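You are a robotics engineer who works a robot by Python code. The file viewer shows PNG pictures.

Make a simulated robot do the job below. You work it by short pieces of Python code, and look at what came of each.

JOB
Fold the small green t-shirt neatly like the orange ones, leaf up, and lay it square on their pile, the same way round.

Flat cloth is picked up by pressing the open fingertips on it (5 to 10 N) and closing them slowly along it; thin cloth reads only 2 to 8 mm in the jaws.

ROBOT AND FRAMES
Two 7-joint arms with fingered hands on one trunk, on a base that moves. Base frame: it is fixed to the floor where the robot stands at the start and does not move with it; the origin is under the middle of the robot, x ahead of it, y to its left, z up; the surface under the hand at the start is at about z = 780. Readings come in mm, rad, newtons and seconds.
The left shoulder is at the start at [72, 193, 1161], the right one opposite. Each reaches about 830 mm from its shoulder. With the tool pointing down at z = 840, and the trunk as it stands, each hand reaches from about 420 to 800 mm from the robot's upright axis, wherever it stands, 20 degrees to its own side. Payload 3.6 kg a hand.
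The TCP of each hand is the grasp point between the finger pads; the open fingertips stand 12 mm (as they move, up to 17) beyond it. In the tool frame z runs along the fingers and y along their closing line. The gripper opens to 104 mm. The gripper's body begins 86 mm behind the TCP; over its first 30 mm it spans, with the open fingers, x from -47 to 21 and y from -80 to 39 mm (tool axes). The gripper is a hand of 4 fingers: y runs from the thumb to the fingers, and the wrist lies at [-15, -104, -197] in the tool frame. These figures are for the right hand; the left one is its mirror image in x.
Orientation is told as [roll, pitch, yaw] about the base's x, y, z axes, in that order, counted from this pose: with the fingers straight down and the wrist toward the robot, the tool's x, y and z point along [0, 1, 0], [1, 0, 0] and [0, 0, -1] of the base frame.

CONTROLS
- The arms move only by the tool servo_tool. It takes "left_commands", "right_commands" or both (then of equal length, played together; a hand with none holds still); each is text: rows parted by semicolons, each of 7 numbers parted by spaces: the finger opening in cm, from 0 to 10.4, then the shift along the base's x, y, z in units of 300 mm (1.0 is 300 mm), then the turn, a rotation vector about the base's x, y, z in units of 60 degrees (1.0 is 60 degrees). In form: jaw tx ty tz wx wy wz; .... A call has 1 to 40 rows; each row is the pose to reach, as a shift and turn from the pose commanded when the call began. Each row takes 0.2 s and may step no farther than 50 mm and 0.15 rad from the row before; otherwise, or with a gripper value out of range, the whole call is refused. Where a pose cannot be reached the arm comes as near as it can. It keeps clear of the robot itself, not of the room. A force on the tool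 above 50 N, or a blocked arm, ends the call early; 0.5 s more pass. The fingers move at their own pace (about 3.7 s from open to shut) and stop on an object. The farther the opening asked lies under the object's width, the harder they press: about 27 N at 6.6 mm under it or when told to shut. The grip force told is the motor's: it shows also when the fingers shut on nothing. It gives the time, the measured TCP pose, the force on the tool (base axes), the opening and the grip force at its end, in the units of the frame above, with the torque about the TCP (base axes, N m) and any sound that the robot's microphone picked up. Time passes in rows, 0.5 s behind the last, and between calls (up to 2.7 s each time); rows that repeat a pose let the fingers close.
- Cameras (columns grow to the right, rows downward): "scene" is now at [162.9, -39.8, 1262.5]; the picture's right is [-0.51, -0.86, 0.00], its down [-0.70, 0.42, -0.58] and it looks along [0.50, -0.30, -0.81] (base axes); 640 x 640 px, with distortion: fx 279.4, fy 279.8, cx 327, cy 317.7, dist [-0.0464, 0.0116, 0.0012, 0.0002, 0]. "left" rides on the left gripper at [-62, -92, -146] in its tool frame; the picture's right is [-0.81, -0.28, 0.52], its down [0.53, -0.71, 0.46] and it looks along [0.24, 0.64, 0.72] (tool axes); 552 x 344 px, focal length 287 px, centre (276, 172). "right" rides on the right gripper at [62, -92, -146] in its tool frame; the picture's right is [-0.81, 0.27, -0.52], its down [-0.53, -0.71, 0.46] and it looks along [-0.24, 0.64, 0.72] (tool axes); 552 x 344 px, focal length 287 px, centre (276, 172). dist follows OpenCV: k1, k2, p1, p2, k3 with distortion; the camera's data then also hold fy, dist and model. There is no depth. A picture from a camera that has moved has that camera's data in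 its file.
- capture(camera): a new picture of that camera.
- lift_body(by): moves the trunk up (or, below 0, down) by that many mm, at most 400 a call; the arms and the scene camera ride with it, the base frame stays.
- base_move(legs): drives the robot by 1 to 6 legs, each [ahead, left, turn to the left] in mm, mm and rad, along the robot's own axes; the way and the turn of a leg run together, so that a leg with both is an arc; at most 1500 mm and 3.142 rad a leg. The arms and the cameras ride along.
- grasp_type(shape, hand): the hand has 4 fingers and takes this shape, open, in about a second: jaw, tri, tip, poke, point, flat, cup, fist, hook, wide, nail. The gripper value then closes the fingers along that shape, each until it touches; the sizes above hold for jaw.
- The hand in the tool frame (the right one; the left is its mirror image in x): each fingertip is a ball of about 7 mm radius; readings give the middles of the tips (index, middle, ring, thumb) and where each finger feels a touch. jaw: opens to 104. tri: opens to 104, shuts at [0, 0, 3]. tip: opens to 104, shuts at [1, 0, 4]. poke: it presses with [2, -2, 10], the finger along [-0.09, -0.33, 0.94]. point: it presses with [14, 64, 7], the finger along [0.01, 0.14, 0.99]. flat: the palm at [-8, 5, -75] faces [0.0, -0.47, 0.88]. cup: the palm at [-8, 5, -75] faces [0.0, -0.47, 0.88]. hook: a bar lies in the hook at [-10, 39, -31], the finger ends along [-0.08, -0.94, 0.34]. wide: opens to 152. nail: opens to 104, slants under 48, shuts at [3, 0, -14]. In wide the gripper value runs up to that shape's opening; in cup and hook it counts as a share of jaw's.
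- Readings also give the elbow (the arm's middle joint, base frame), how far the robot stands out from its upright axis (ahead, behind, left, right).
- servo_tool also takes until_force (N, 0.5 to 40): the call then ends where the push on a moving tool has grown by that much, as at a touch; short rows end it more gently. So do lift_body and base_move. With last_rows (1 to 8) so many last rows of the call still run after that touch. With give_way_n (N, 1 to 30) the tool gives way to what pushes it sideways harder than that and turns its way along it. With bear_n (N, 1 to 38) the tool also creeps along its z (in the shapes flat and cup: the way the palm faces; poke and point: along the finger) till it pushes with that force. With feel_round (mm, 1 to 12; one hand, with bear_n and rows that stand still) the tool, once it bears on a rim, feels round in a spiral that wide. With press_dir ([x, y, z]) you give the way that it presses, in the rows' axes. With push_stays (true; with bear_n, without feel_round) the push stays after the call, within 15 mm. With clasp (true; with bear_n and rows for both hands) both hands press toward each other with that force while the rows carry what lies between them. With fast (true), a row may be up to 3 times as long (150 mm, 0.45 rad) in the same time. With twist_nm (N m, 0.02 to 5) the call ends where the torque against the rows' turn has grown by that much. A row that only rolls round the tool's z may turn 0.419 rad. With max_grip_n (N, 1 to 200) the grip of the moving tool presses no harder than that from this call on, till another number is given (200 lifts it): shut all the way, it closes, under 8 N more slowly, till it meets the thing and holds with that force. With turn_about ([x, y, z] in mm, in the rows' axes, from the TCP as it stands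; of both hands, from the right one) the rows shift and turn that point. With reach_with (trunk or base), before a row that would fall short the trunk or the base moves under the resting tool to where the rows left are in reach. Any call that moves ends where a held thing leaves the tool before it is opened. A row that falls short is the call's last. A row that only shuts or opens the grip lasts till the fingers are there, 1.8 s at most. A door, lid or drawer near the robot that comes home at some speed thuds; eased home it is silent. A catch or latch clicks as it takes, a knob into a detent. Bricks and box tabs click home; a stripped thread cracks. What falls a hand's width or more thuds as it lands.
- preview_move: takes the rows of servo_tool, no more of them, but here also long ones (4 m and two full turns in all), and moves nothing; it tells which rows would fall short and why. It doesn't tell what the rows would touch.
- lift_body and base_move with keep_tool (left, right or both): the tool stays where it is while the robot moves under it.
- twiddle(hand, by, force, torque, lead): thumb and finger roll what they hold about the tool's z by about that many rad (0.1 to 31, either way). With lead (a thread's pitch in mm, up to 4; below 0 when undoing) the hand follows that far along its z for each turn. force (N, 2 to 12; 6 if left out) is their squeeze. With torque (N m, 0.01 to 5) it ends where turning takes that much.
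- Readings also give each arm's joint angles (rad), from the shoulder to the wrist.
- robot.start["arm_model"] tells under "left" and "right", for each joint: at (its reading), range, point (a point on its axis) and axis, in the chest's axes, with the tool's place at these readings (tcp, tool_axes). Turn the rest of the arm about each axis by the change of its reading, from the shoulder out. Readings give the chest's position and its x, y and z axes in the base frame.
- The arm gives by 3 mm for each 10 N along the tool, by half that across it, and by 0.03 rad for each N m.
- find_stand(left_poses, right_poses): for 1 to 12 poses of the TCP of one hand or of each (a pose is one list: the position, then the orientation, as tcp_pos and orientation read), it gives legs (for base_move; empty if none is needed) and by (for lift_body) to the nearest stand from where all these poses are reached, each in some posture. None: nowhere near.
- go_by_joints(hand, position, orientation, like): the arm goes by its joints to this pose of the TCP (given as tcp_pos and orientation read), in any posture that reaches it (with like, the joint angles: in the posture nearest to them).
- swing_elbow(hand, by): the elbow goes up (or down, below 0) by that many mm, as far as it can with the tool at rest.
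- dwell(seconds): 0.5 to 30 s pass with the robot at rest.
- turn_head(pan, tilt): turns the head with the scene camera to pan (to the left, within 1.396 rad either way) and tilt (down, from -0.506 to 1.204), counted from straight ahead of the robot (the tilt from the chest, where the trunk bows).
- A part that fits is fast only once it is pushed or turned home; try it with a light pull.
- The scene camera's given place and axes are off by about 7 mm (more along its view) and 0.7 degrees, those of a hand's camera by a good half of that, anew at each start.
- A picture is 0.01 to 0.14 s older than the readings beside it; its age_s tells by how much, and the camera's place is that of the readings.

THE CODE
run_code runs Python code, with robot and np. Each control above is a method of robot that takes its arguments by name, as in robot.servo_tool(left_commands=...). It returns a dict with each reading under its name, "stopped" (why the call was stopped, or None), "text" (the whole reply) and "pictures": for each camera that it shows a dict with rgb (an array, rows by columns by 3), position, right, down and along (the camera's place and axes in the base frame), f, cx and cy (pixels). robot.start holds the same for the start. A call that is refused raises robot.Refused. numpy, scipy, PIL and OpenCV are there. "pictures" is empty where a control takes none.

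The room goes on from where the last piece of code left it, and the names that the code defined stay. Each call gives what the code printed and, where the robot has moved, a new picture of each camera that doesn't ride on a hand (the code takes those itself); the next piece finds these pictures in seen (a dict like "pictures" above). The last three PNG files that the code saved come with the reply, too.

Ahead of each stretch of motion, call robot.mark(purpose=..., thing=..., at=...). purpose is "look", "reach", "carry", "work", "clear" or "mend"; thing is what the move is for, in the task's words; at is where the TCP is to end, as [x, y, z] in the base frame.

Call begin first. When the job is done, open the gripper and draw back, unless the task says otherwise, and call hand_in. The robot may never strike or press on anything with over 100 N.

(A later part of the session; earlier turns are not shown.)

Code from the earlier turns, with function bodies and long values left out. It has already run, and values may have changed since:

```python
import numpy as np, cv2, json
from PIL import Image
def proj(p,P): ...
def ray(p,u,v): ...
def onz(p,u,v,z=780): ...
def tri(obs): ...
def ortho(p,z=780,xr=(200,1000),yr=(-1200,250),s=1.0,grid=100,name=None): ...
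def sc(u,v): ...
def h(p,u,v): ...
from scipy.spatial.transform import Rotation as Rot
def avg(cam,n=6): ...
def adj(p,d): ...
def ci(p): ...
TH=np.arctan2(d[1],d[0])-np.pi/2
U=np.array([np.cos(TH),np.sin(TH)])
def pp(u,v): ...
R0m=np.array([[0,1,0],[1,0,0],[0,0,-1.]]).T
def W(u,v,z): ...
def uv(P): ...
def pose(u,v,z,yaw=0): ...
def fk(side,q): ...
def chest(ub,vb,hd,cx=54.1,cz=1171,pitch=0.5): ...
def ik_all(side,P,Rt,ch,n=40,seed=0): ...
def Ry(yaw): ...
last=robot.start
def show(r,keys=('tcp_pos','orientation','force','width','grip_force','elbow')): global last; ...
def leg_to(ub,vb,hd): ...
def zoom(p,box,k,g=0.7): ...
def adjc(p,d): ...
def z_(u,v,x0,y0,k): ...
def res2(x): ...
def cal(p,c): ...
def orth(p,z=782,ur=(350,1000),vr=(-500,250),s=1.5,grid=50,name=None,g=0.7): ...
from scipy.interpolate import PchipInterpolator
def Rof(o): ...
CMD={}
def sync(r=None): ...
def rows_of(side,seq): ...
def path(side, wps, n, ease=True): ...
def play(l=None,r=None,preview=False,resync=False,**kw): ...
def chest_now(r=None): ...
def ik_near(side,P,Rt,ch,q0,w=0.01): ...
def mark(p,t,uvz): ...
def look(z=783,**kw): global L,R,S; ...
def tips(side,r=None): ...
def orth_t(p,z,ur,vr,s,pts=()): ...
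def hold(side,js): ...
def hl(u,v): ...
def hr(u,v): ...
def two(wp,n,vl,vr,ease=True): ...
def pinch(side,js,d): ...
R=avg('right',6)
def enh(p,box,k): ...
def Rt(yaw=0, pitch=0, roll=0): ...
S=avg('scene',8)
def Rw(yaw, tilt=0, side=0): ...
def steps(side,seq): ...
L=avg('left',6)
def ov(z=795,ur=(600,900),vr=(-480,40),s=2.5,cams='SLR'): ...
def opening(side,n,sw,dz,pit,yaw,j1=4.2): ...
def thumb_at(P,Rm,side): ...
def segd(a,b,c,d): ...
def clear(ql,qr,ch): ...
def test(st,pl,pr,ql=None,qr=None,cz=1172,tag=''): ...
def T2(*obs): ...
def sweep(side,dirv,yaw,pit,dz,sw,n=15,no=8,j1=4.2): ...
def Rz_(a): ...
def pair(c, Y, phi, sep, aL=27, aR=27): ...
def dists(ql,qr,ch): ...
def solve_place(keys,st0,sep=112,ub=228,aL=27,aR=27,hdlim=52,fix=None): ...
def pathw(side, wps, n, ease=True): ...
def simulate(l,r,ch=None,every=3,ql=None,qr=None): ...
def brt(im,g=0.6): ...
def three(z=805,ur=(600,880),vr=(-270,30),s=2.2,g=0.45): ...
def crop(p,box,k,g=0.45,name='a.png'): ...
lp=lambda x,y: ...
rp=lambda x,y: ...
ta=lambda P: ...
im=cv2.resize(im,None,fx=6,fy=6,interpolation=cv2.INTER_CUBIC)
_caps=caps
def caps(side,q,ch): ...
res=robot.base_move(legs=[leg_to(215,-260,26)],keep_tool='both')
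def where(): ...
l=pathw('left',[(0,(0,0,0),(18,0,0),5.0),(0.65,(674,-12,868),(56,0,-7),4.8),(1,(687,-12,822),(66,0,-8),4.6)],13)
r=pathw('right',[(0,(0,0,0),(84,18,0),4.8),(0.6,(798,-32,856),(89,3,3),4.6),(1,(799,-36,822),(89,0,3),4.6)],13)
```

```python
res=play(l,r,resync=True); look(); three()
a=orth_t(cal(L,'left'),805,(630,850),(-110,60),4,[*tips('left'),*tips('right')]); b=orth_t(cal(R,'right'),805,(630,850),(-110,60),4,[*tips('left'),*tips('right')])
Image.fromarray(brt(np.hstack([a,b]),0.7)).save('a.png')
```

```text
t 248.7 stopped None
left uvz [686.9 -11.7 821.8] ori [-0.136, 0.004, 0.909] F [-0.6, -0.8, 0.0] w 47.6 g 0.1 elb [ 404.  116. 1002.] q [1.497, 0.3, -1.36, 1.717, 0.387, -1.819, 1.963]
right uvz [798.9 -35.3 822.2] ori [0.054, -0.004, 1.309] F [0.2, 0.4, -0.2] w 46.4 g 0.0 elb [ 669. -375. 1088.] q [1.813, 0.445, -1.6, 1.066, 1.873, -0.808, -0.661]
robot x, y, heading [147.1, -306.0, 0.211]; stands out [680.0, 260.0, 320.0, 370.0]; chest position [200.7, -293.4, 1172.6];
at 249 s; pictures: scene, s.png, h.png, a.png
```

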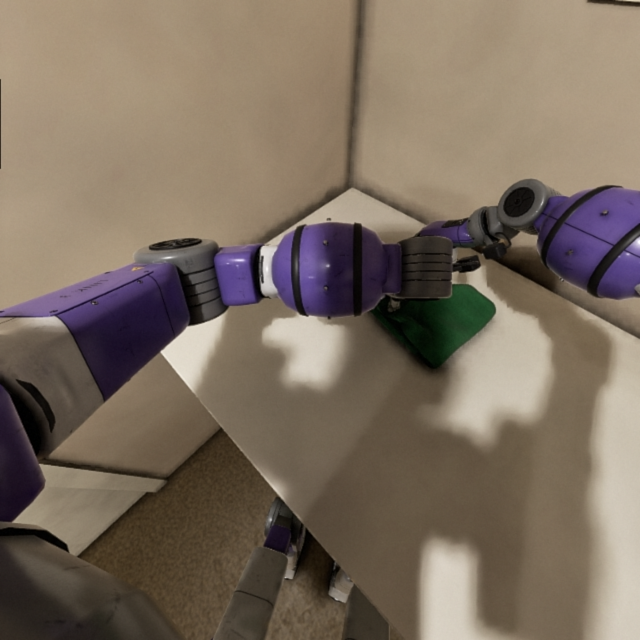

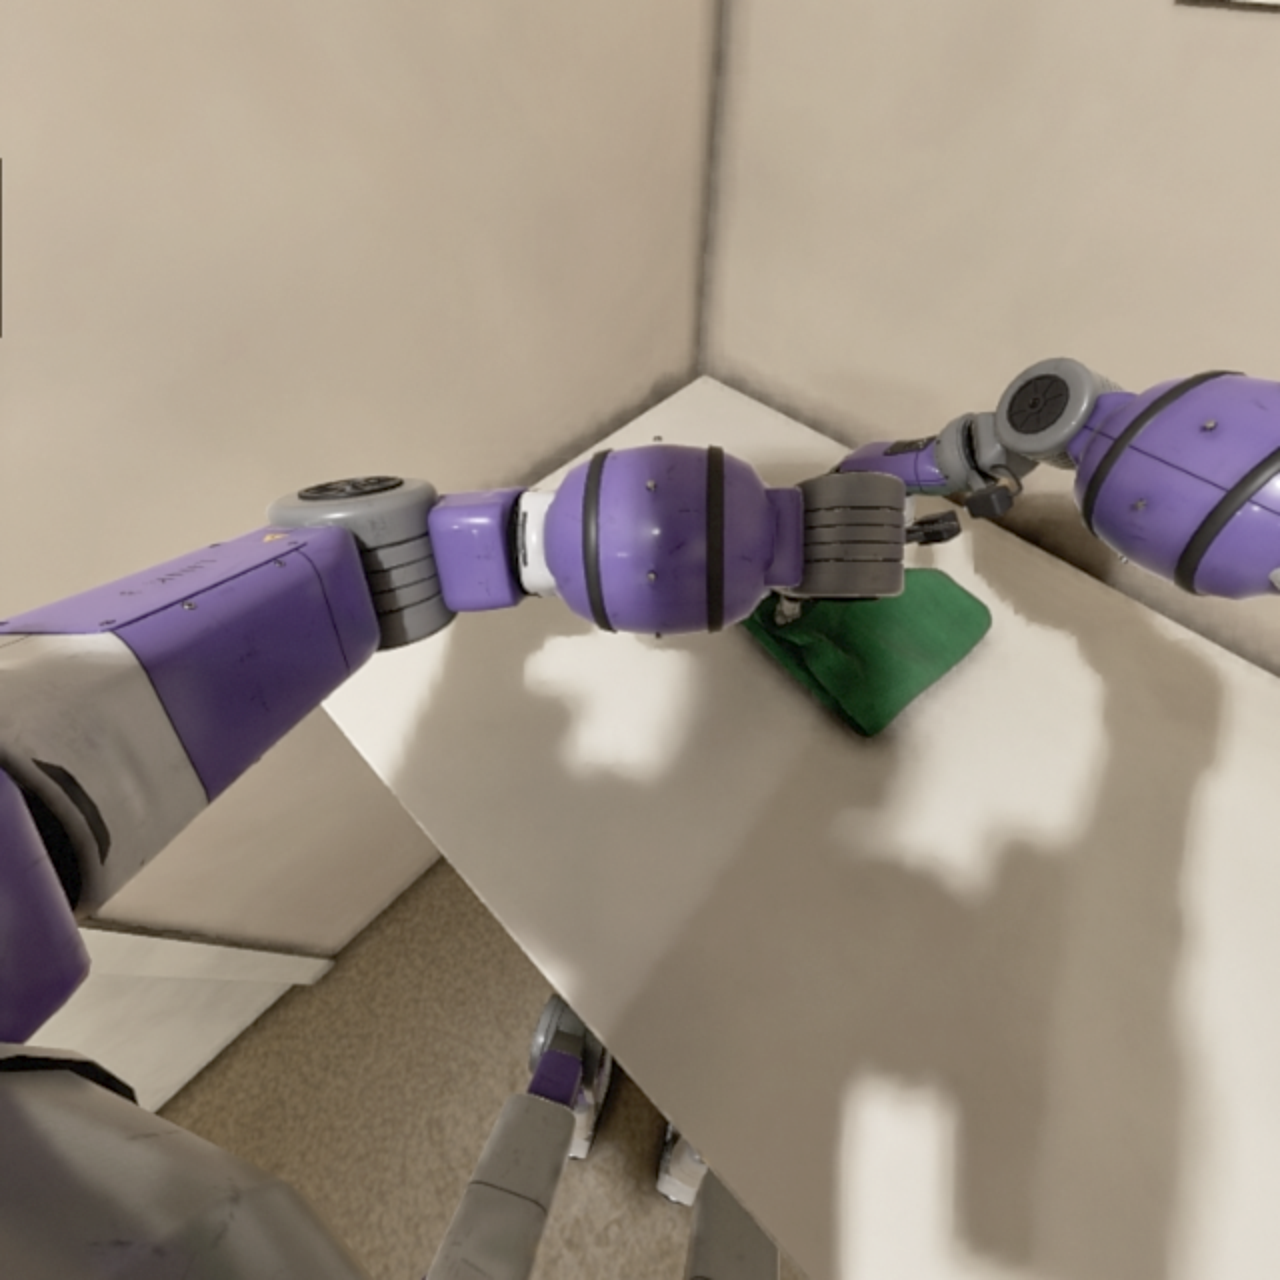

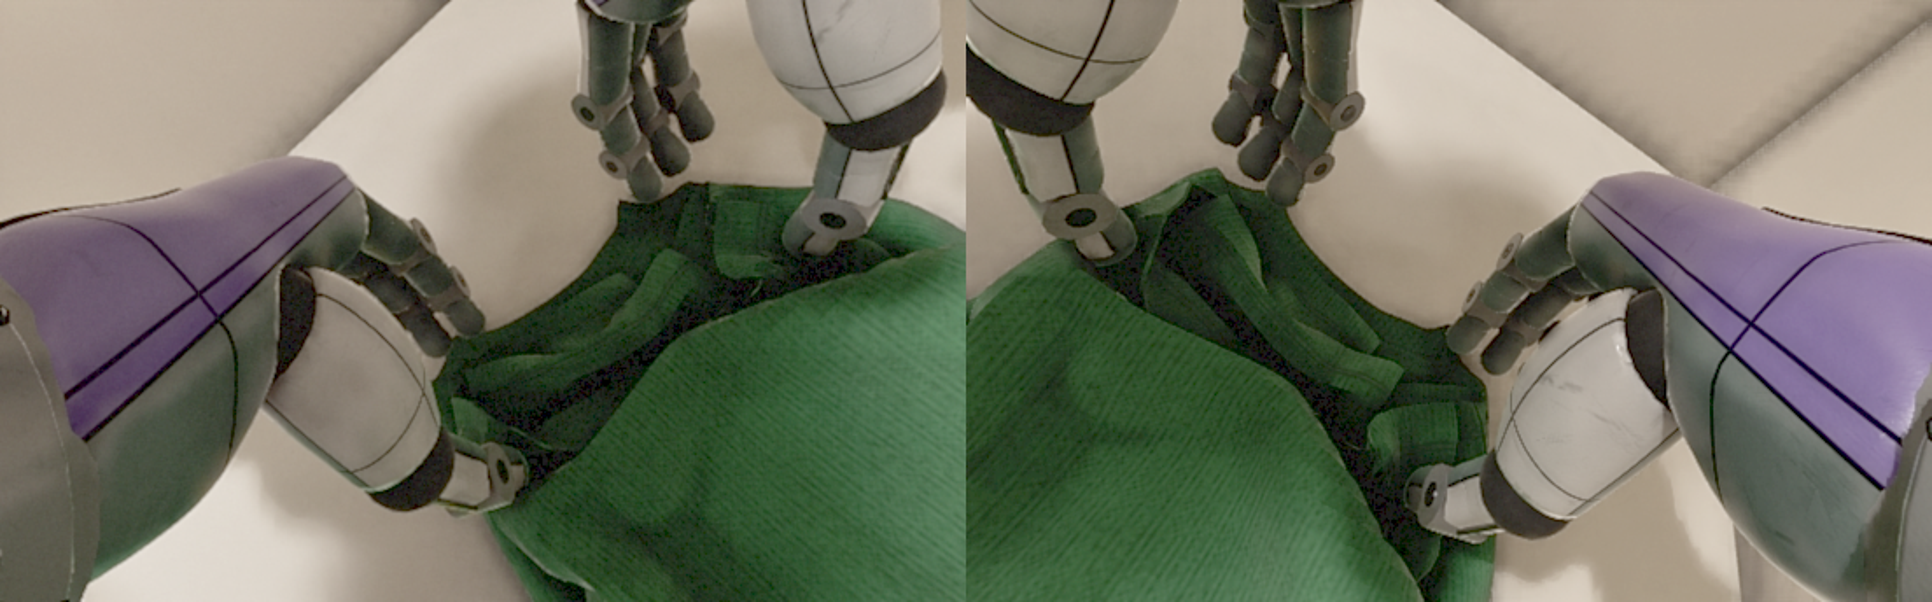

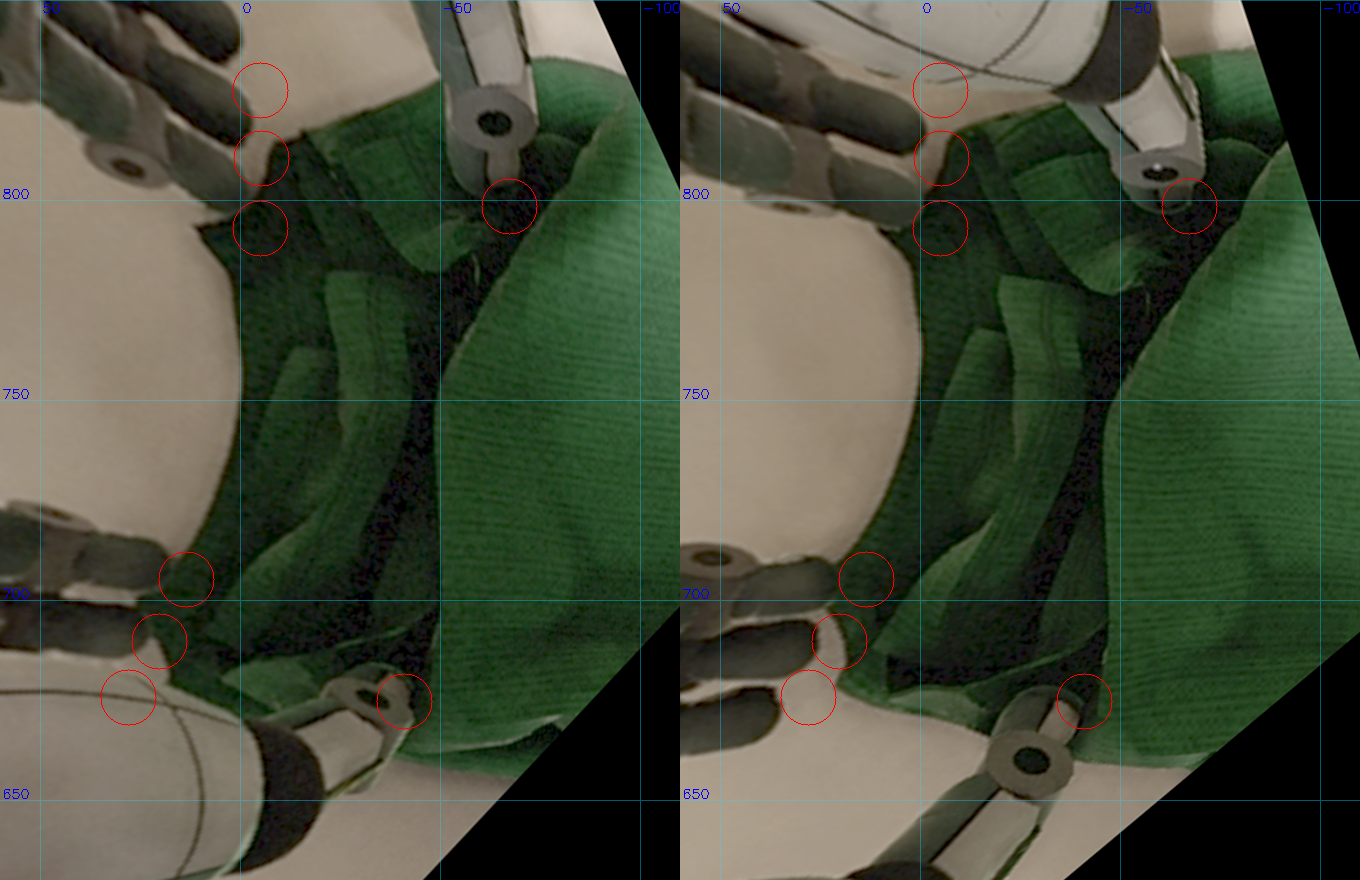

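```python
mark('work','green t-shirt (grip both shoulder corners with the hem)',(743,-18,798))
l=pathw('left',[(0,(0,0,0),(66,0,-8),4.6),(0.55,(691,5,826),(67,-4,-8),5.3),(1,(691,5,809),(67,-5,-8),5.3)],7)
r=pathw('right',[(0,(0,0,0),(89,0,3),4.6),(0.55,(801,-17,826),(89,-4,3),5.4),(1,(801,-17,809),(89,-5,3),5.4)],7)
play(l,r,preview=True); res=play(l,r,resync=True); look(); three()
```

```text
every row is in reach
left fingertips at the last pose, as now bent (base frame): [[695.0, -141.0, 804.0], [682.0, -131.0, 801.0], [669.0, -121.0, 803.0], [653.0, -187.0, 809.0]]
right fingertips at the last pose, as now bent (base frame): [[775.0, -179.0, 802.0], [791.0, -184.0, 802.0], [808.0, -188.0, 805.0], [765.0, -241.0, 809.0]]
t 250.6 stopped None
left uvz [690.6   4.8 809.3] ori [-0.138, 0.084, 0.93] F [-0.2, -0.7, -0.3] w 51.9 g 0.0 elb [ 395.  126. 1003.] q [1.487, 0.337, -1.319, 1.663, 0.456, -1.735, 1.936]
right uvz [801.1 -17.2 808.8] ori [0.051, 0.084, 1.313] F [0.0, 0.1, -0.3] w 53.4 g 0.1 elb [ 661. -332. 1089.] q [1.826, 0.304, -1.642, 0.88, 1.876, -0.869, -0.677]
robot x, y, heading [147.1, -306.0, 0.211]; stands out [700.0, 260.0, 340.0, 320.0]; chest position [200.6, -293.5, 1173.4];
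at 251 s; pictures: scene, s.png, a.png, h.png
```

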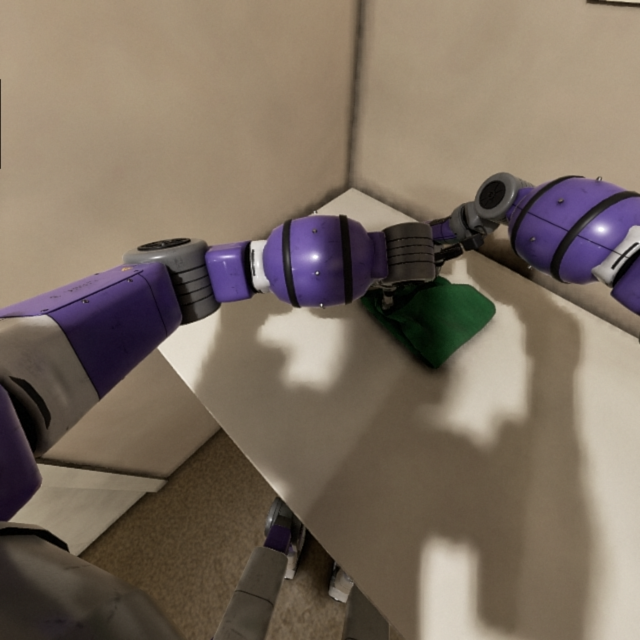

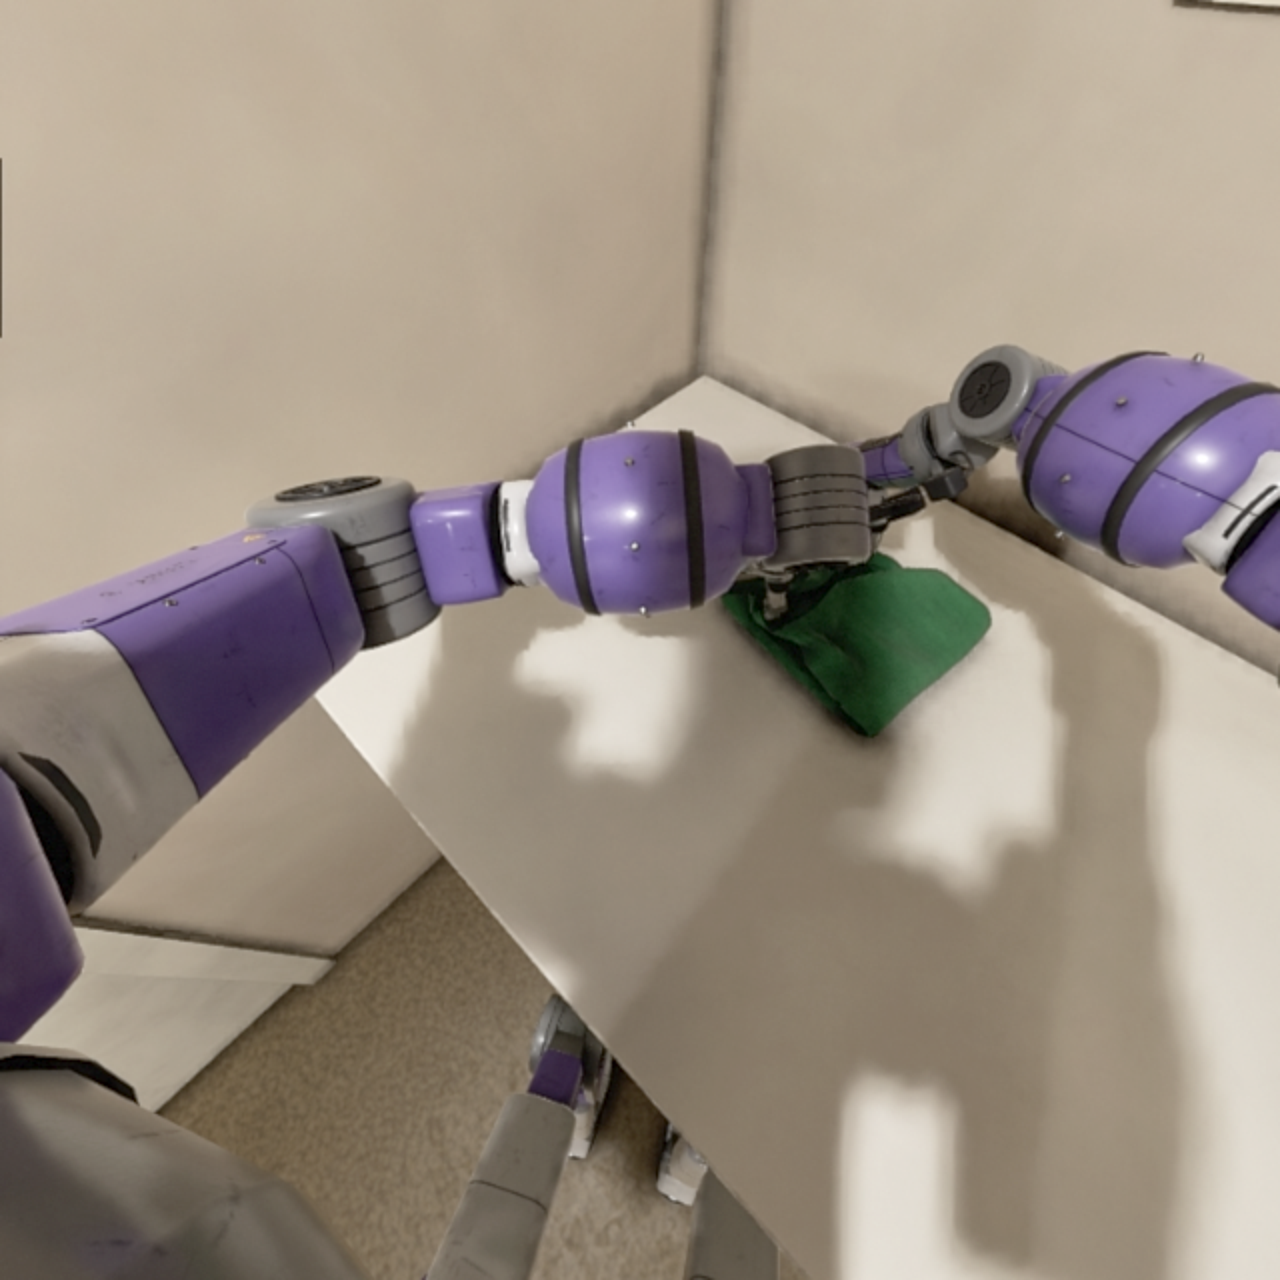

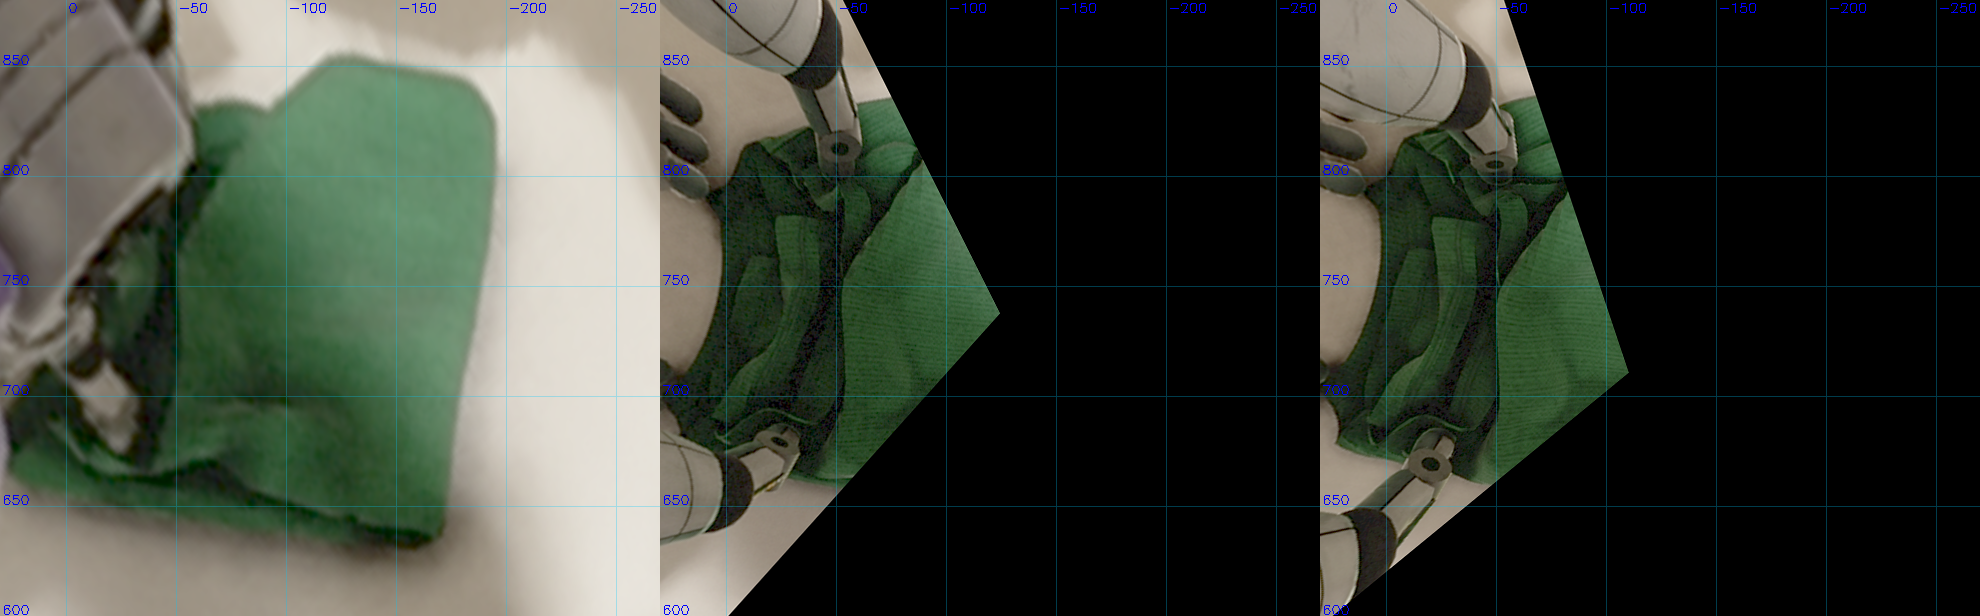

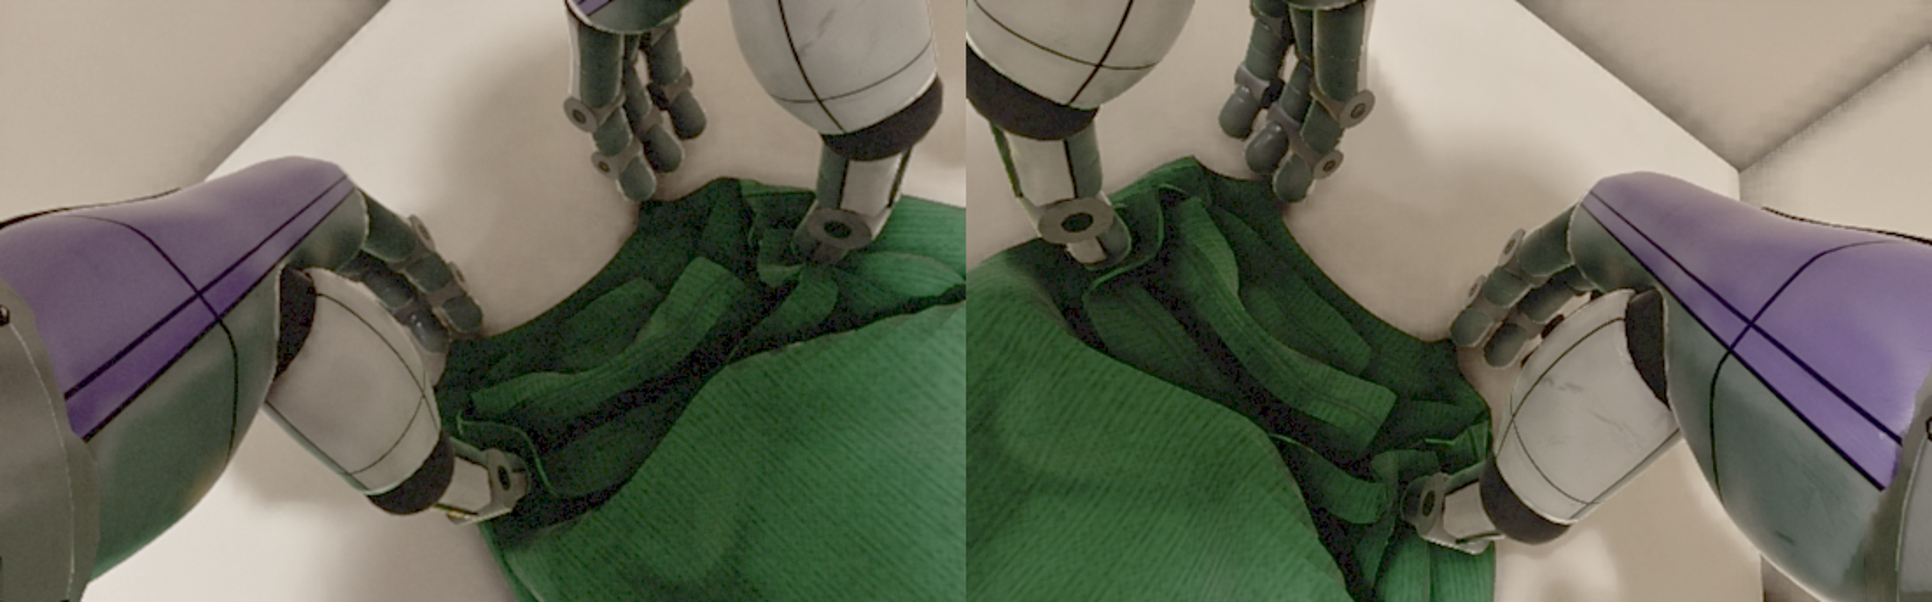

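```python
def press_close(side,j0,d,pre=np.zeros(3),nw=5,nc=13):
    p,Rm=CMD[side]; y=Rm[:,1].copy(); y[2]=0; y/=np.linalg.norm(y)
    out=[(p+pre*min(1,(k+1)/2),Rm,j0) for k in range(nw)]
    for j in np.r_[np.linspace(j0,0,nc+1)[1:],0,0]: out.append((p+pre+y*d*(1-j/j0),Rm,float(j)))
    return out
l=press_close('left',5.3,-12,pre=np.r_[5*U,0]); r=press_close('right',5.4,-12)
res=play(l,r,bear_n=6,resync=True); look(); three()
```

```text
t 257.7 stopped None
left uvz [693.6  -8.9 795. ] ori [-0.147, 0.08, 0.927] F [0.2, -0.3, 5.8] w 10.1 g 26.5 elb [398. 114. 994.] q [1.457, 0.298, -1.332, 1.627, 0.415, -1.716, 1.95]
right uvz [800.2 -29.7 794.9] ori [0.051, 0.085, 1.311] F [1.8, 1.2, 6.7] w 10.4 g 26.7 elb [ 661. -342. 1080.] q [1.796, 0.333, -1.632, 0.906, 1.857, -0.852, -0.686]
robot x, y, heading [147.1, -306.0, 0.211]; stands out [690.0, 260.0, 320.0, 330.0]; chest position [199.8, -293.6, 1173.4];
at 259 s; pictures: scene, s.png, a.png, h.png
```

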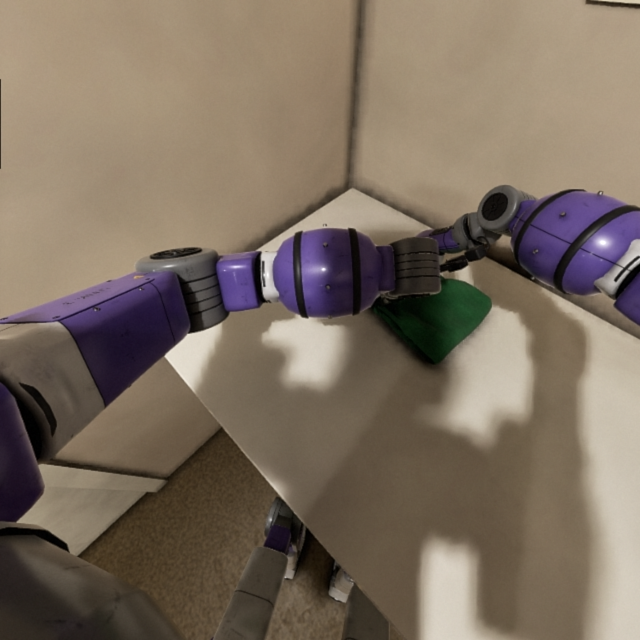

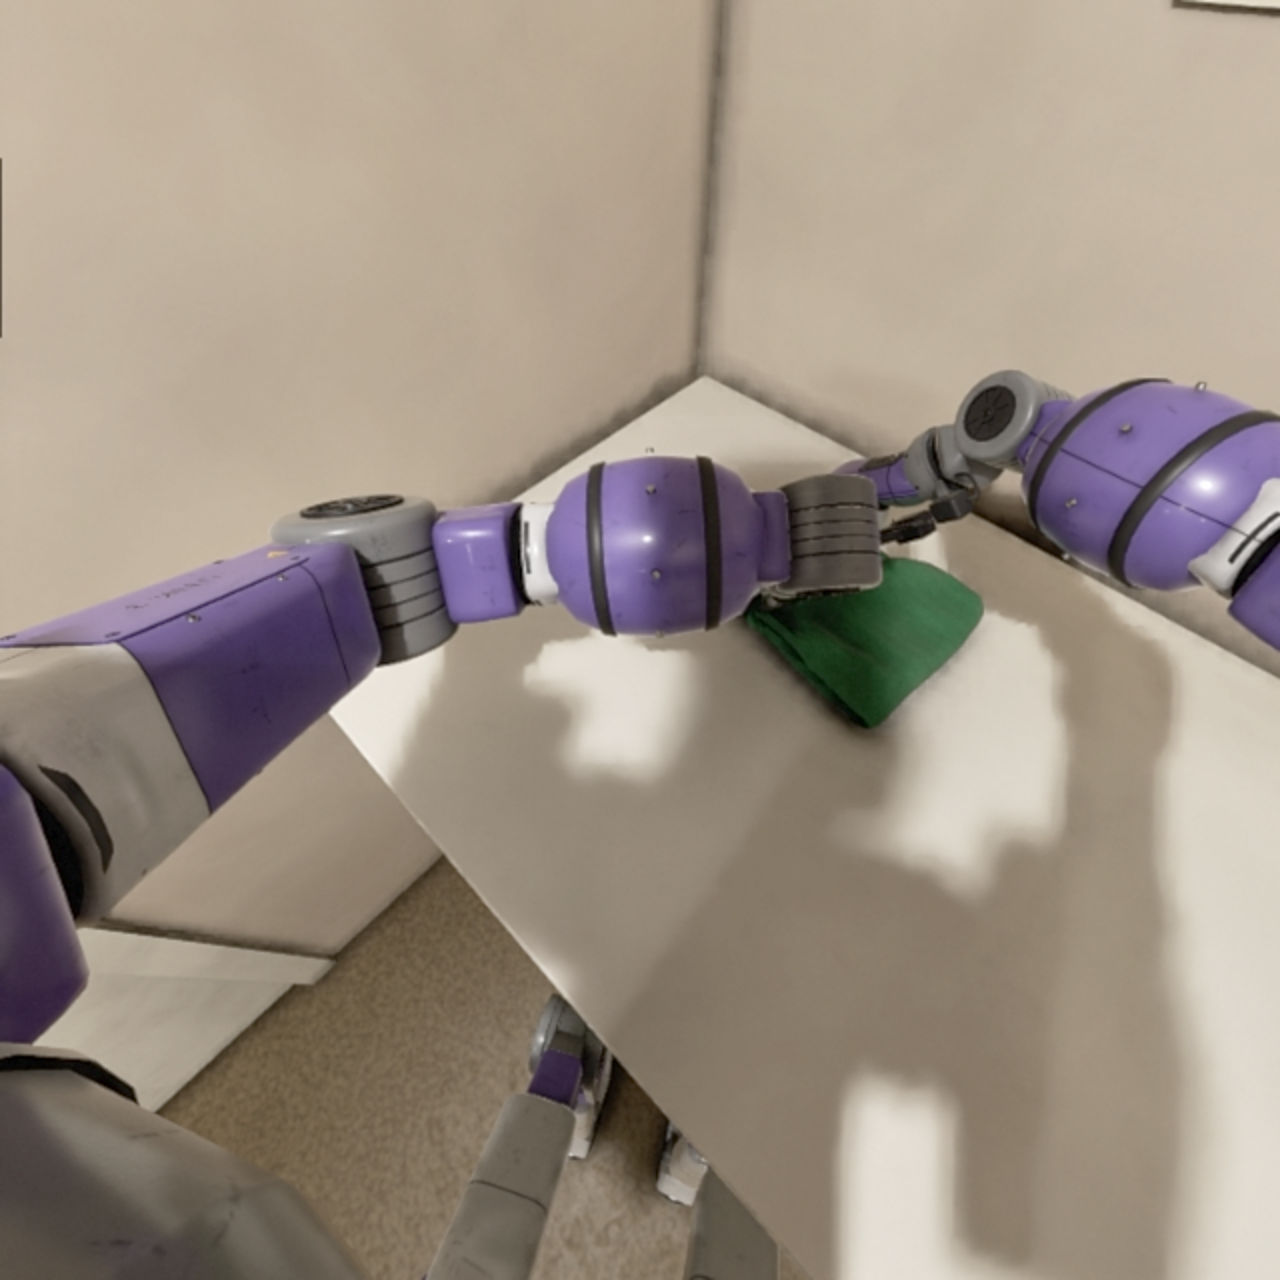

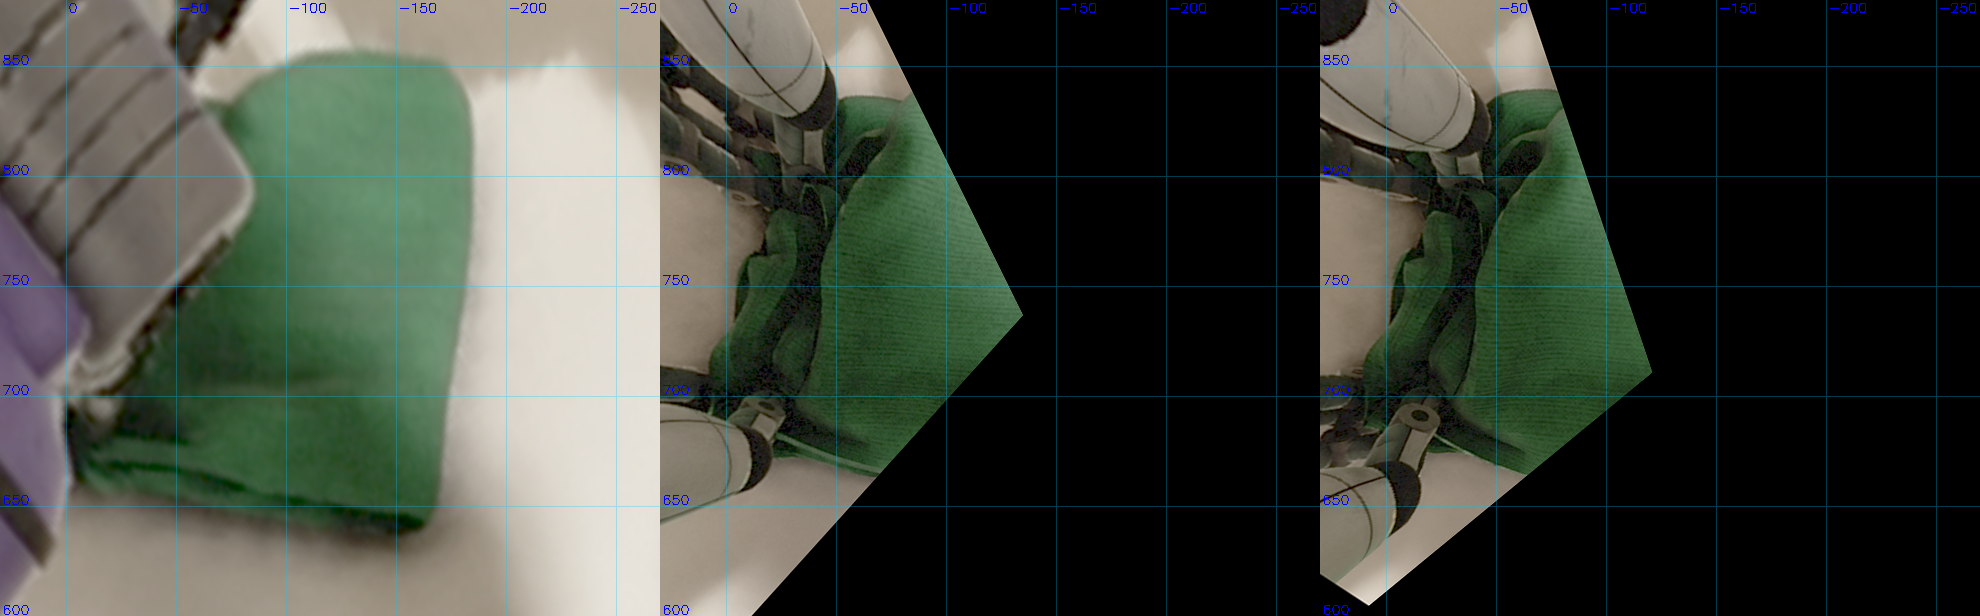

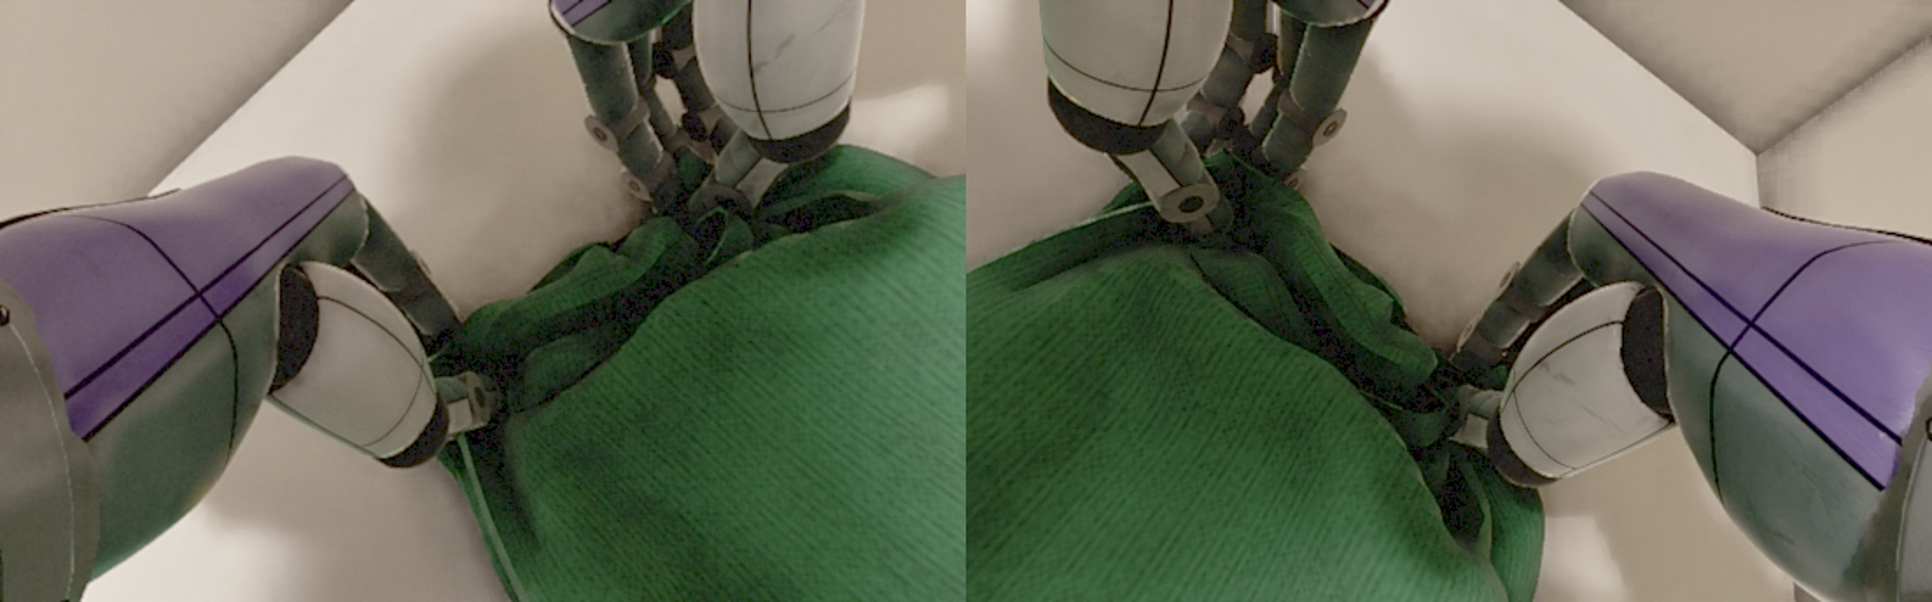

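```python
def ppath(keys,n,ease=True,jaw=0):
    # keys: (fraction, centre uvz, Y, sep, left (toe,pitch,roll), right (toe,pitch,roll))
    X=np.array([np.r_[k[1],k[2],k[3],k[4],k[5]] for k in keys],float); f=PchipInterpolator([k[0] for k in keys],X); s=np.arange(1,n+1)/n
    if ease: s=0.45*s+0.55*(3*s**2-2*s**3)
    l=[];r=[]
    for x in f(s):
        lf=np.array([-np.sin(np.radians(x[3])),np.cos(np.radians(x[3])),0])*x[4]/2
        l.append((W(*(x[:3]+lf)),Rt(x[3]+x[5],x[6],x[7]),jaw)); r.append((W(*(x[:3]-lf)),Rt(x[3]+x[8],x[9],x[10]),jaw))
    return l,r
def pnow():
    a,b=uv(CMD['left'][0]),uv(CMD['right'][0]); dd=a-b; Y=np.degrees(np.arctan2(dd[1],dd[0]))-90; Y=(Y+180)%360-180; o=[]
    for s in('left','right'):
        e=Rot.from_matrix(CMD[s][1]@R0m.T).as_euler('ZYX',degrees=True); o.append((round((e[0]-np.degrees(TH)-Y+180)%360-180,1),round(-e[1],1),round(e[2],1)))
    return (0,tuple((a+b)/2),Y,float(np.hypot(*dd[:2])),*o)
k0=pnow(); print(k0)
mark('carry','green t-shirt (to the orange pile)',(785,-655,880))
l,r=ppath([k0,(0.4,(743,-45,852),79,111,(-12,3,-8),(10,3,3)),(1,(733,-112,935),77,114,(-14,14,-7),(10,14,3))],11)
print(steps('left',l),steps('right',r)); simulate(l,r,every=5); play(l,r,preview=True)
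```

```text
(0, (np.float64(746.9400415240971), np.float64(-19.29732800105209), np.float64(794.95)), np.float64(78.95734588571577), 108.62729859478226, (np.float64(-11.9), np.float64(-4.6), np.float64(-8.4)), (np.float64(10.1), np.float64(-4.9), np.float64(2.9)))
(np.float64(19.527945023655), 0.03813646791295233) (np.float64(19.91721830607681), 0.038169938186525296)
0 0.0 [ 1.5  0.3 -1.3  1.6  0.4 -1.7  2. ] 0.0 [ 1.8  0.4 -1.6  1.   1.9 -0.8 -0.7] arm-arm 15 cam/cam vl 168 vr -451 umax 878 zmin 908
5 0.0 [ 1.6  0.2 -1.4  1.8  0.4 -2.   2.1] 0.0 [ 1.8  0.7 -1.6  1.3  1.9 -0.8 -0.6] arm-arm 27 cam/cam vl 149 vr -494 umax 873 zmin 968
10 0.0 [ 2.   0.  -1.8  1.8  0.8 -2.   2.4] 0.0 [ 1.9  0.9 -1.5  1.6  2.  -0.7 -0.7] arm-arm 40 cam/cam vl 112 vr -574 umax 861 zmin 1016
every row is in reach
left fingertips at the last pose, as now bent (base frame): [[643.0, -249.0, 931.0], [634.0, -242.0, 930.0], [618.0, -234.0, 929.0], [632.0, -262.0, 931.0]]
right fingertips at the last pose, as now bent (base frame): [[737.0, -298.0, 930.0], [749.0, -302.0, 930.0], [763.0, -312.0, 931.0], [734.0, -314.0, 930.0]]
at 259 s; pictures: scene
```

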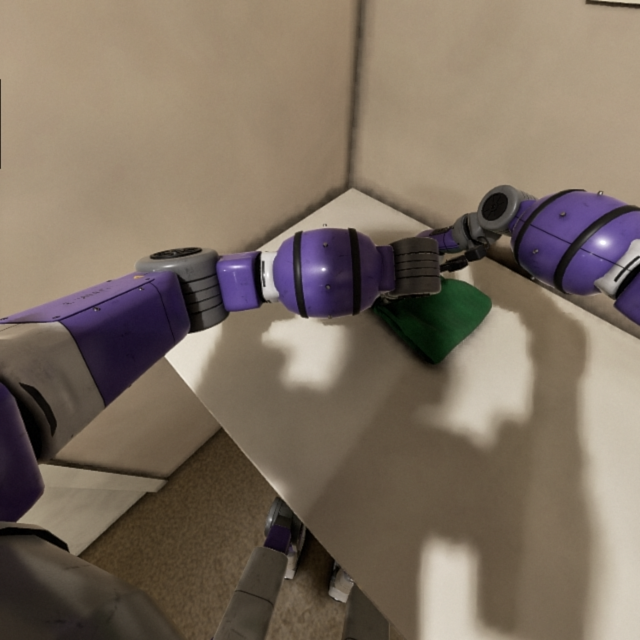

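```python
l,r=ppath([k0,(0.4,(743,-45,852),79,111,(-14,2,-7),(10,3,3)),(1,(733,-112,935),75,114,(-19,10,-4),(9,14,2))],11)
res=play(l,r,resync=True); look(); three()
```

```text
t 261.2 stopped None
left uvz [677.2 -96.8 931. ] ori [-0.063, -0.171, 0.733] F [0.0, -0.9, -0.2] w 4.9 g 27.6 elb [ 478.   77. 1118.] q [1.932, 0.086, -1.625, 1.847, 0.724, -2.009, 2.155]
right uvz [ 787.1 -128.3  930.8] ori [0.037, -0.239, 1.223] F [-0.5, 1.0, -0.8] w 8.1 g 27.1 elb [ 650. -527. 1125.] q [1.874, 0.949, -1.506, 1.646, 1.894, -0.681, -0.538]
robot x, y, heading [147.0, -306.0, 0.211]; stands out [620.0, 260.0, 260.0, 500.0]; chest position [200.7, -293.6, 1172.3];
at 261 s; pictures: scene, s.png, a.png, h.png
```

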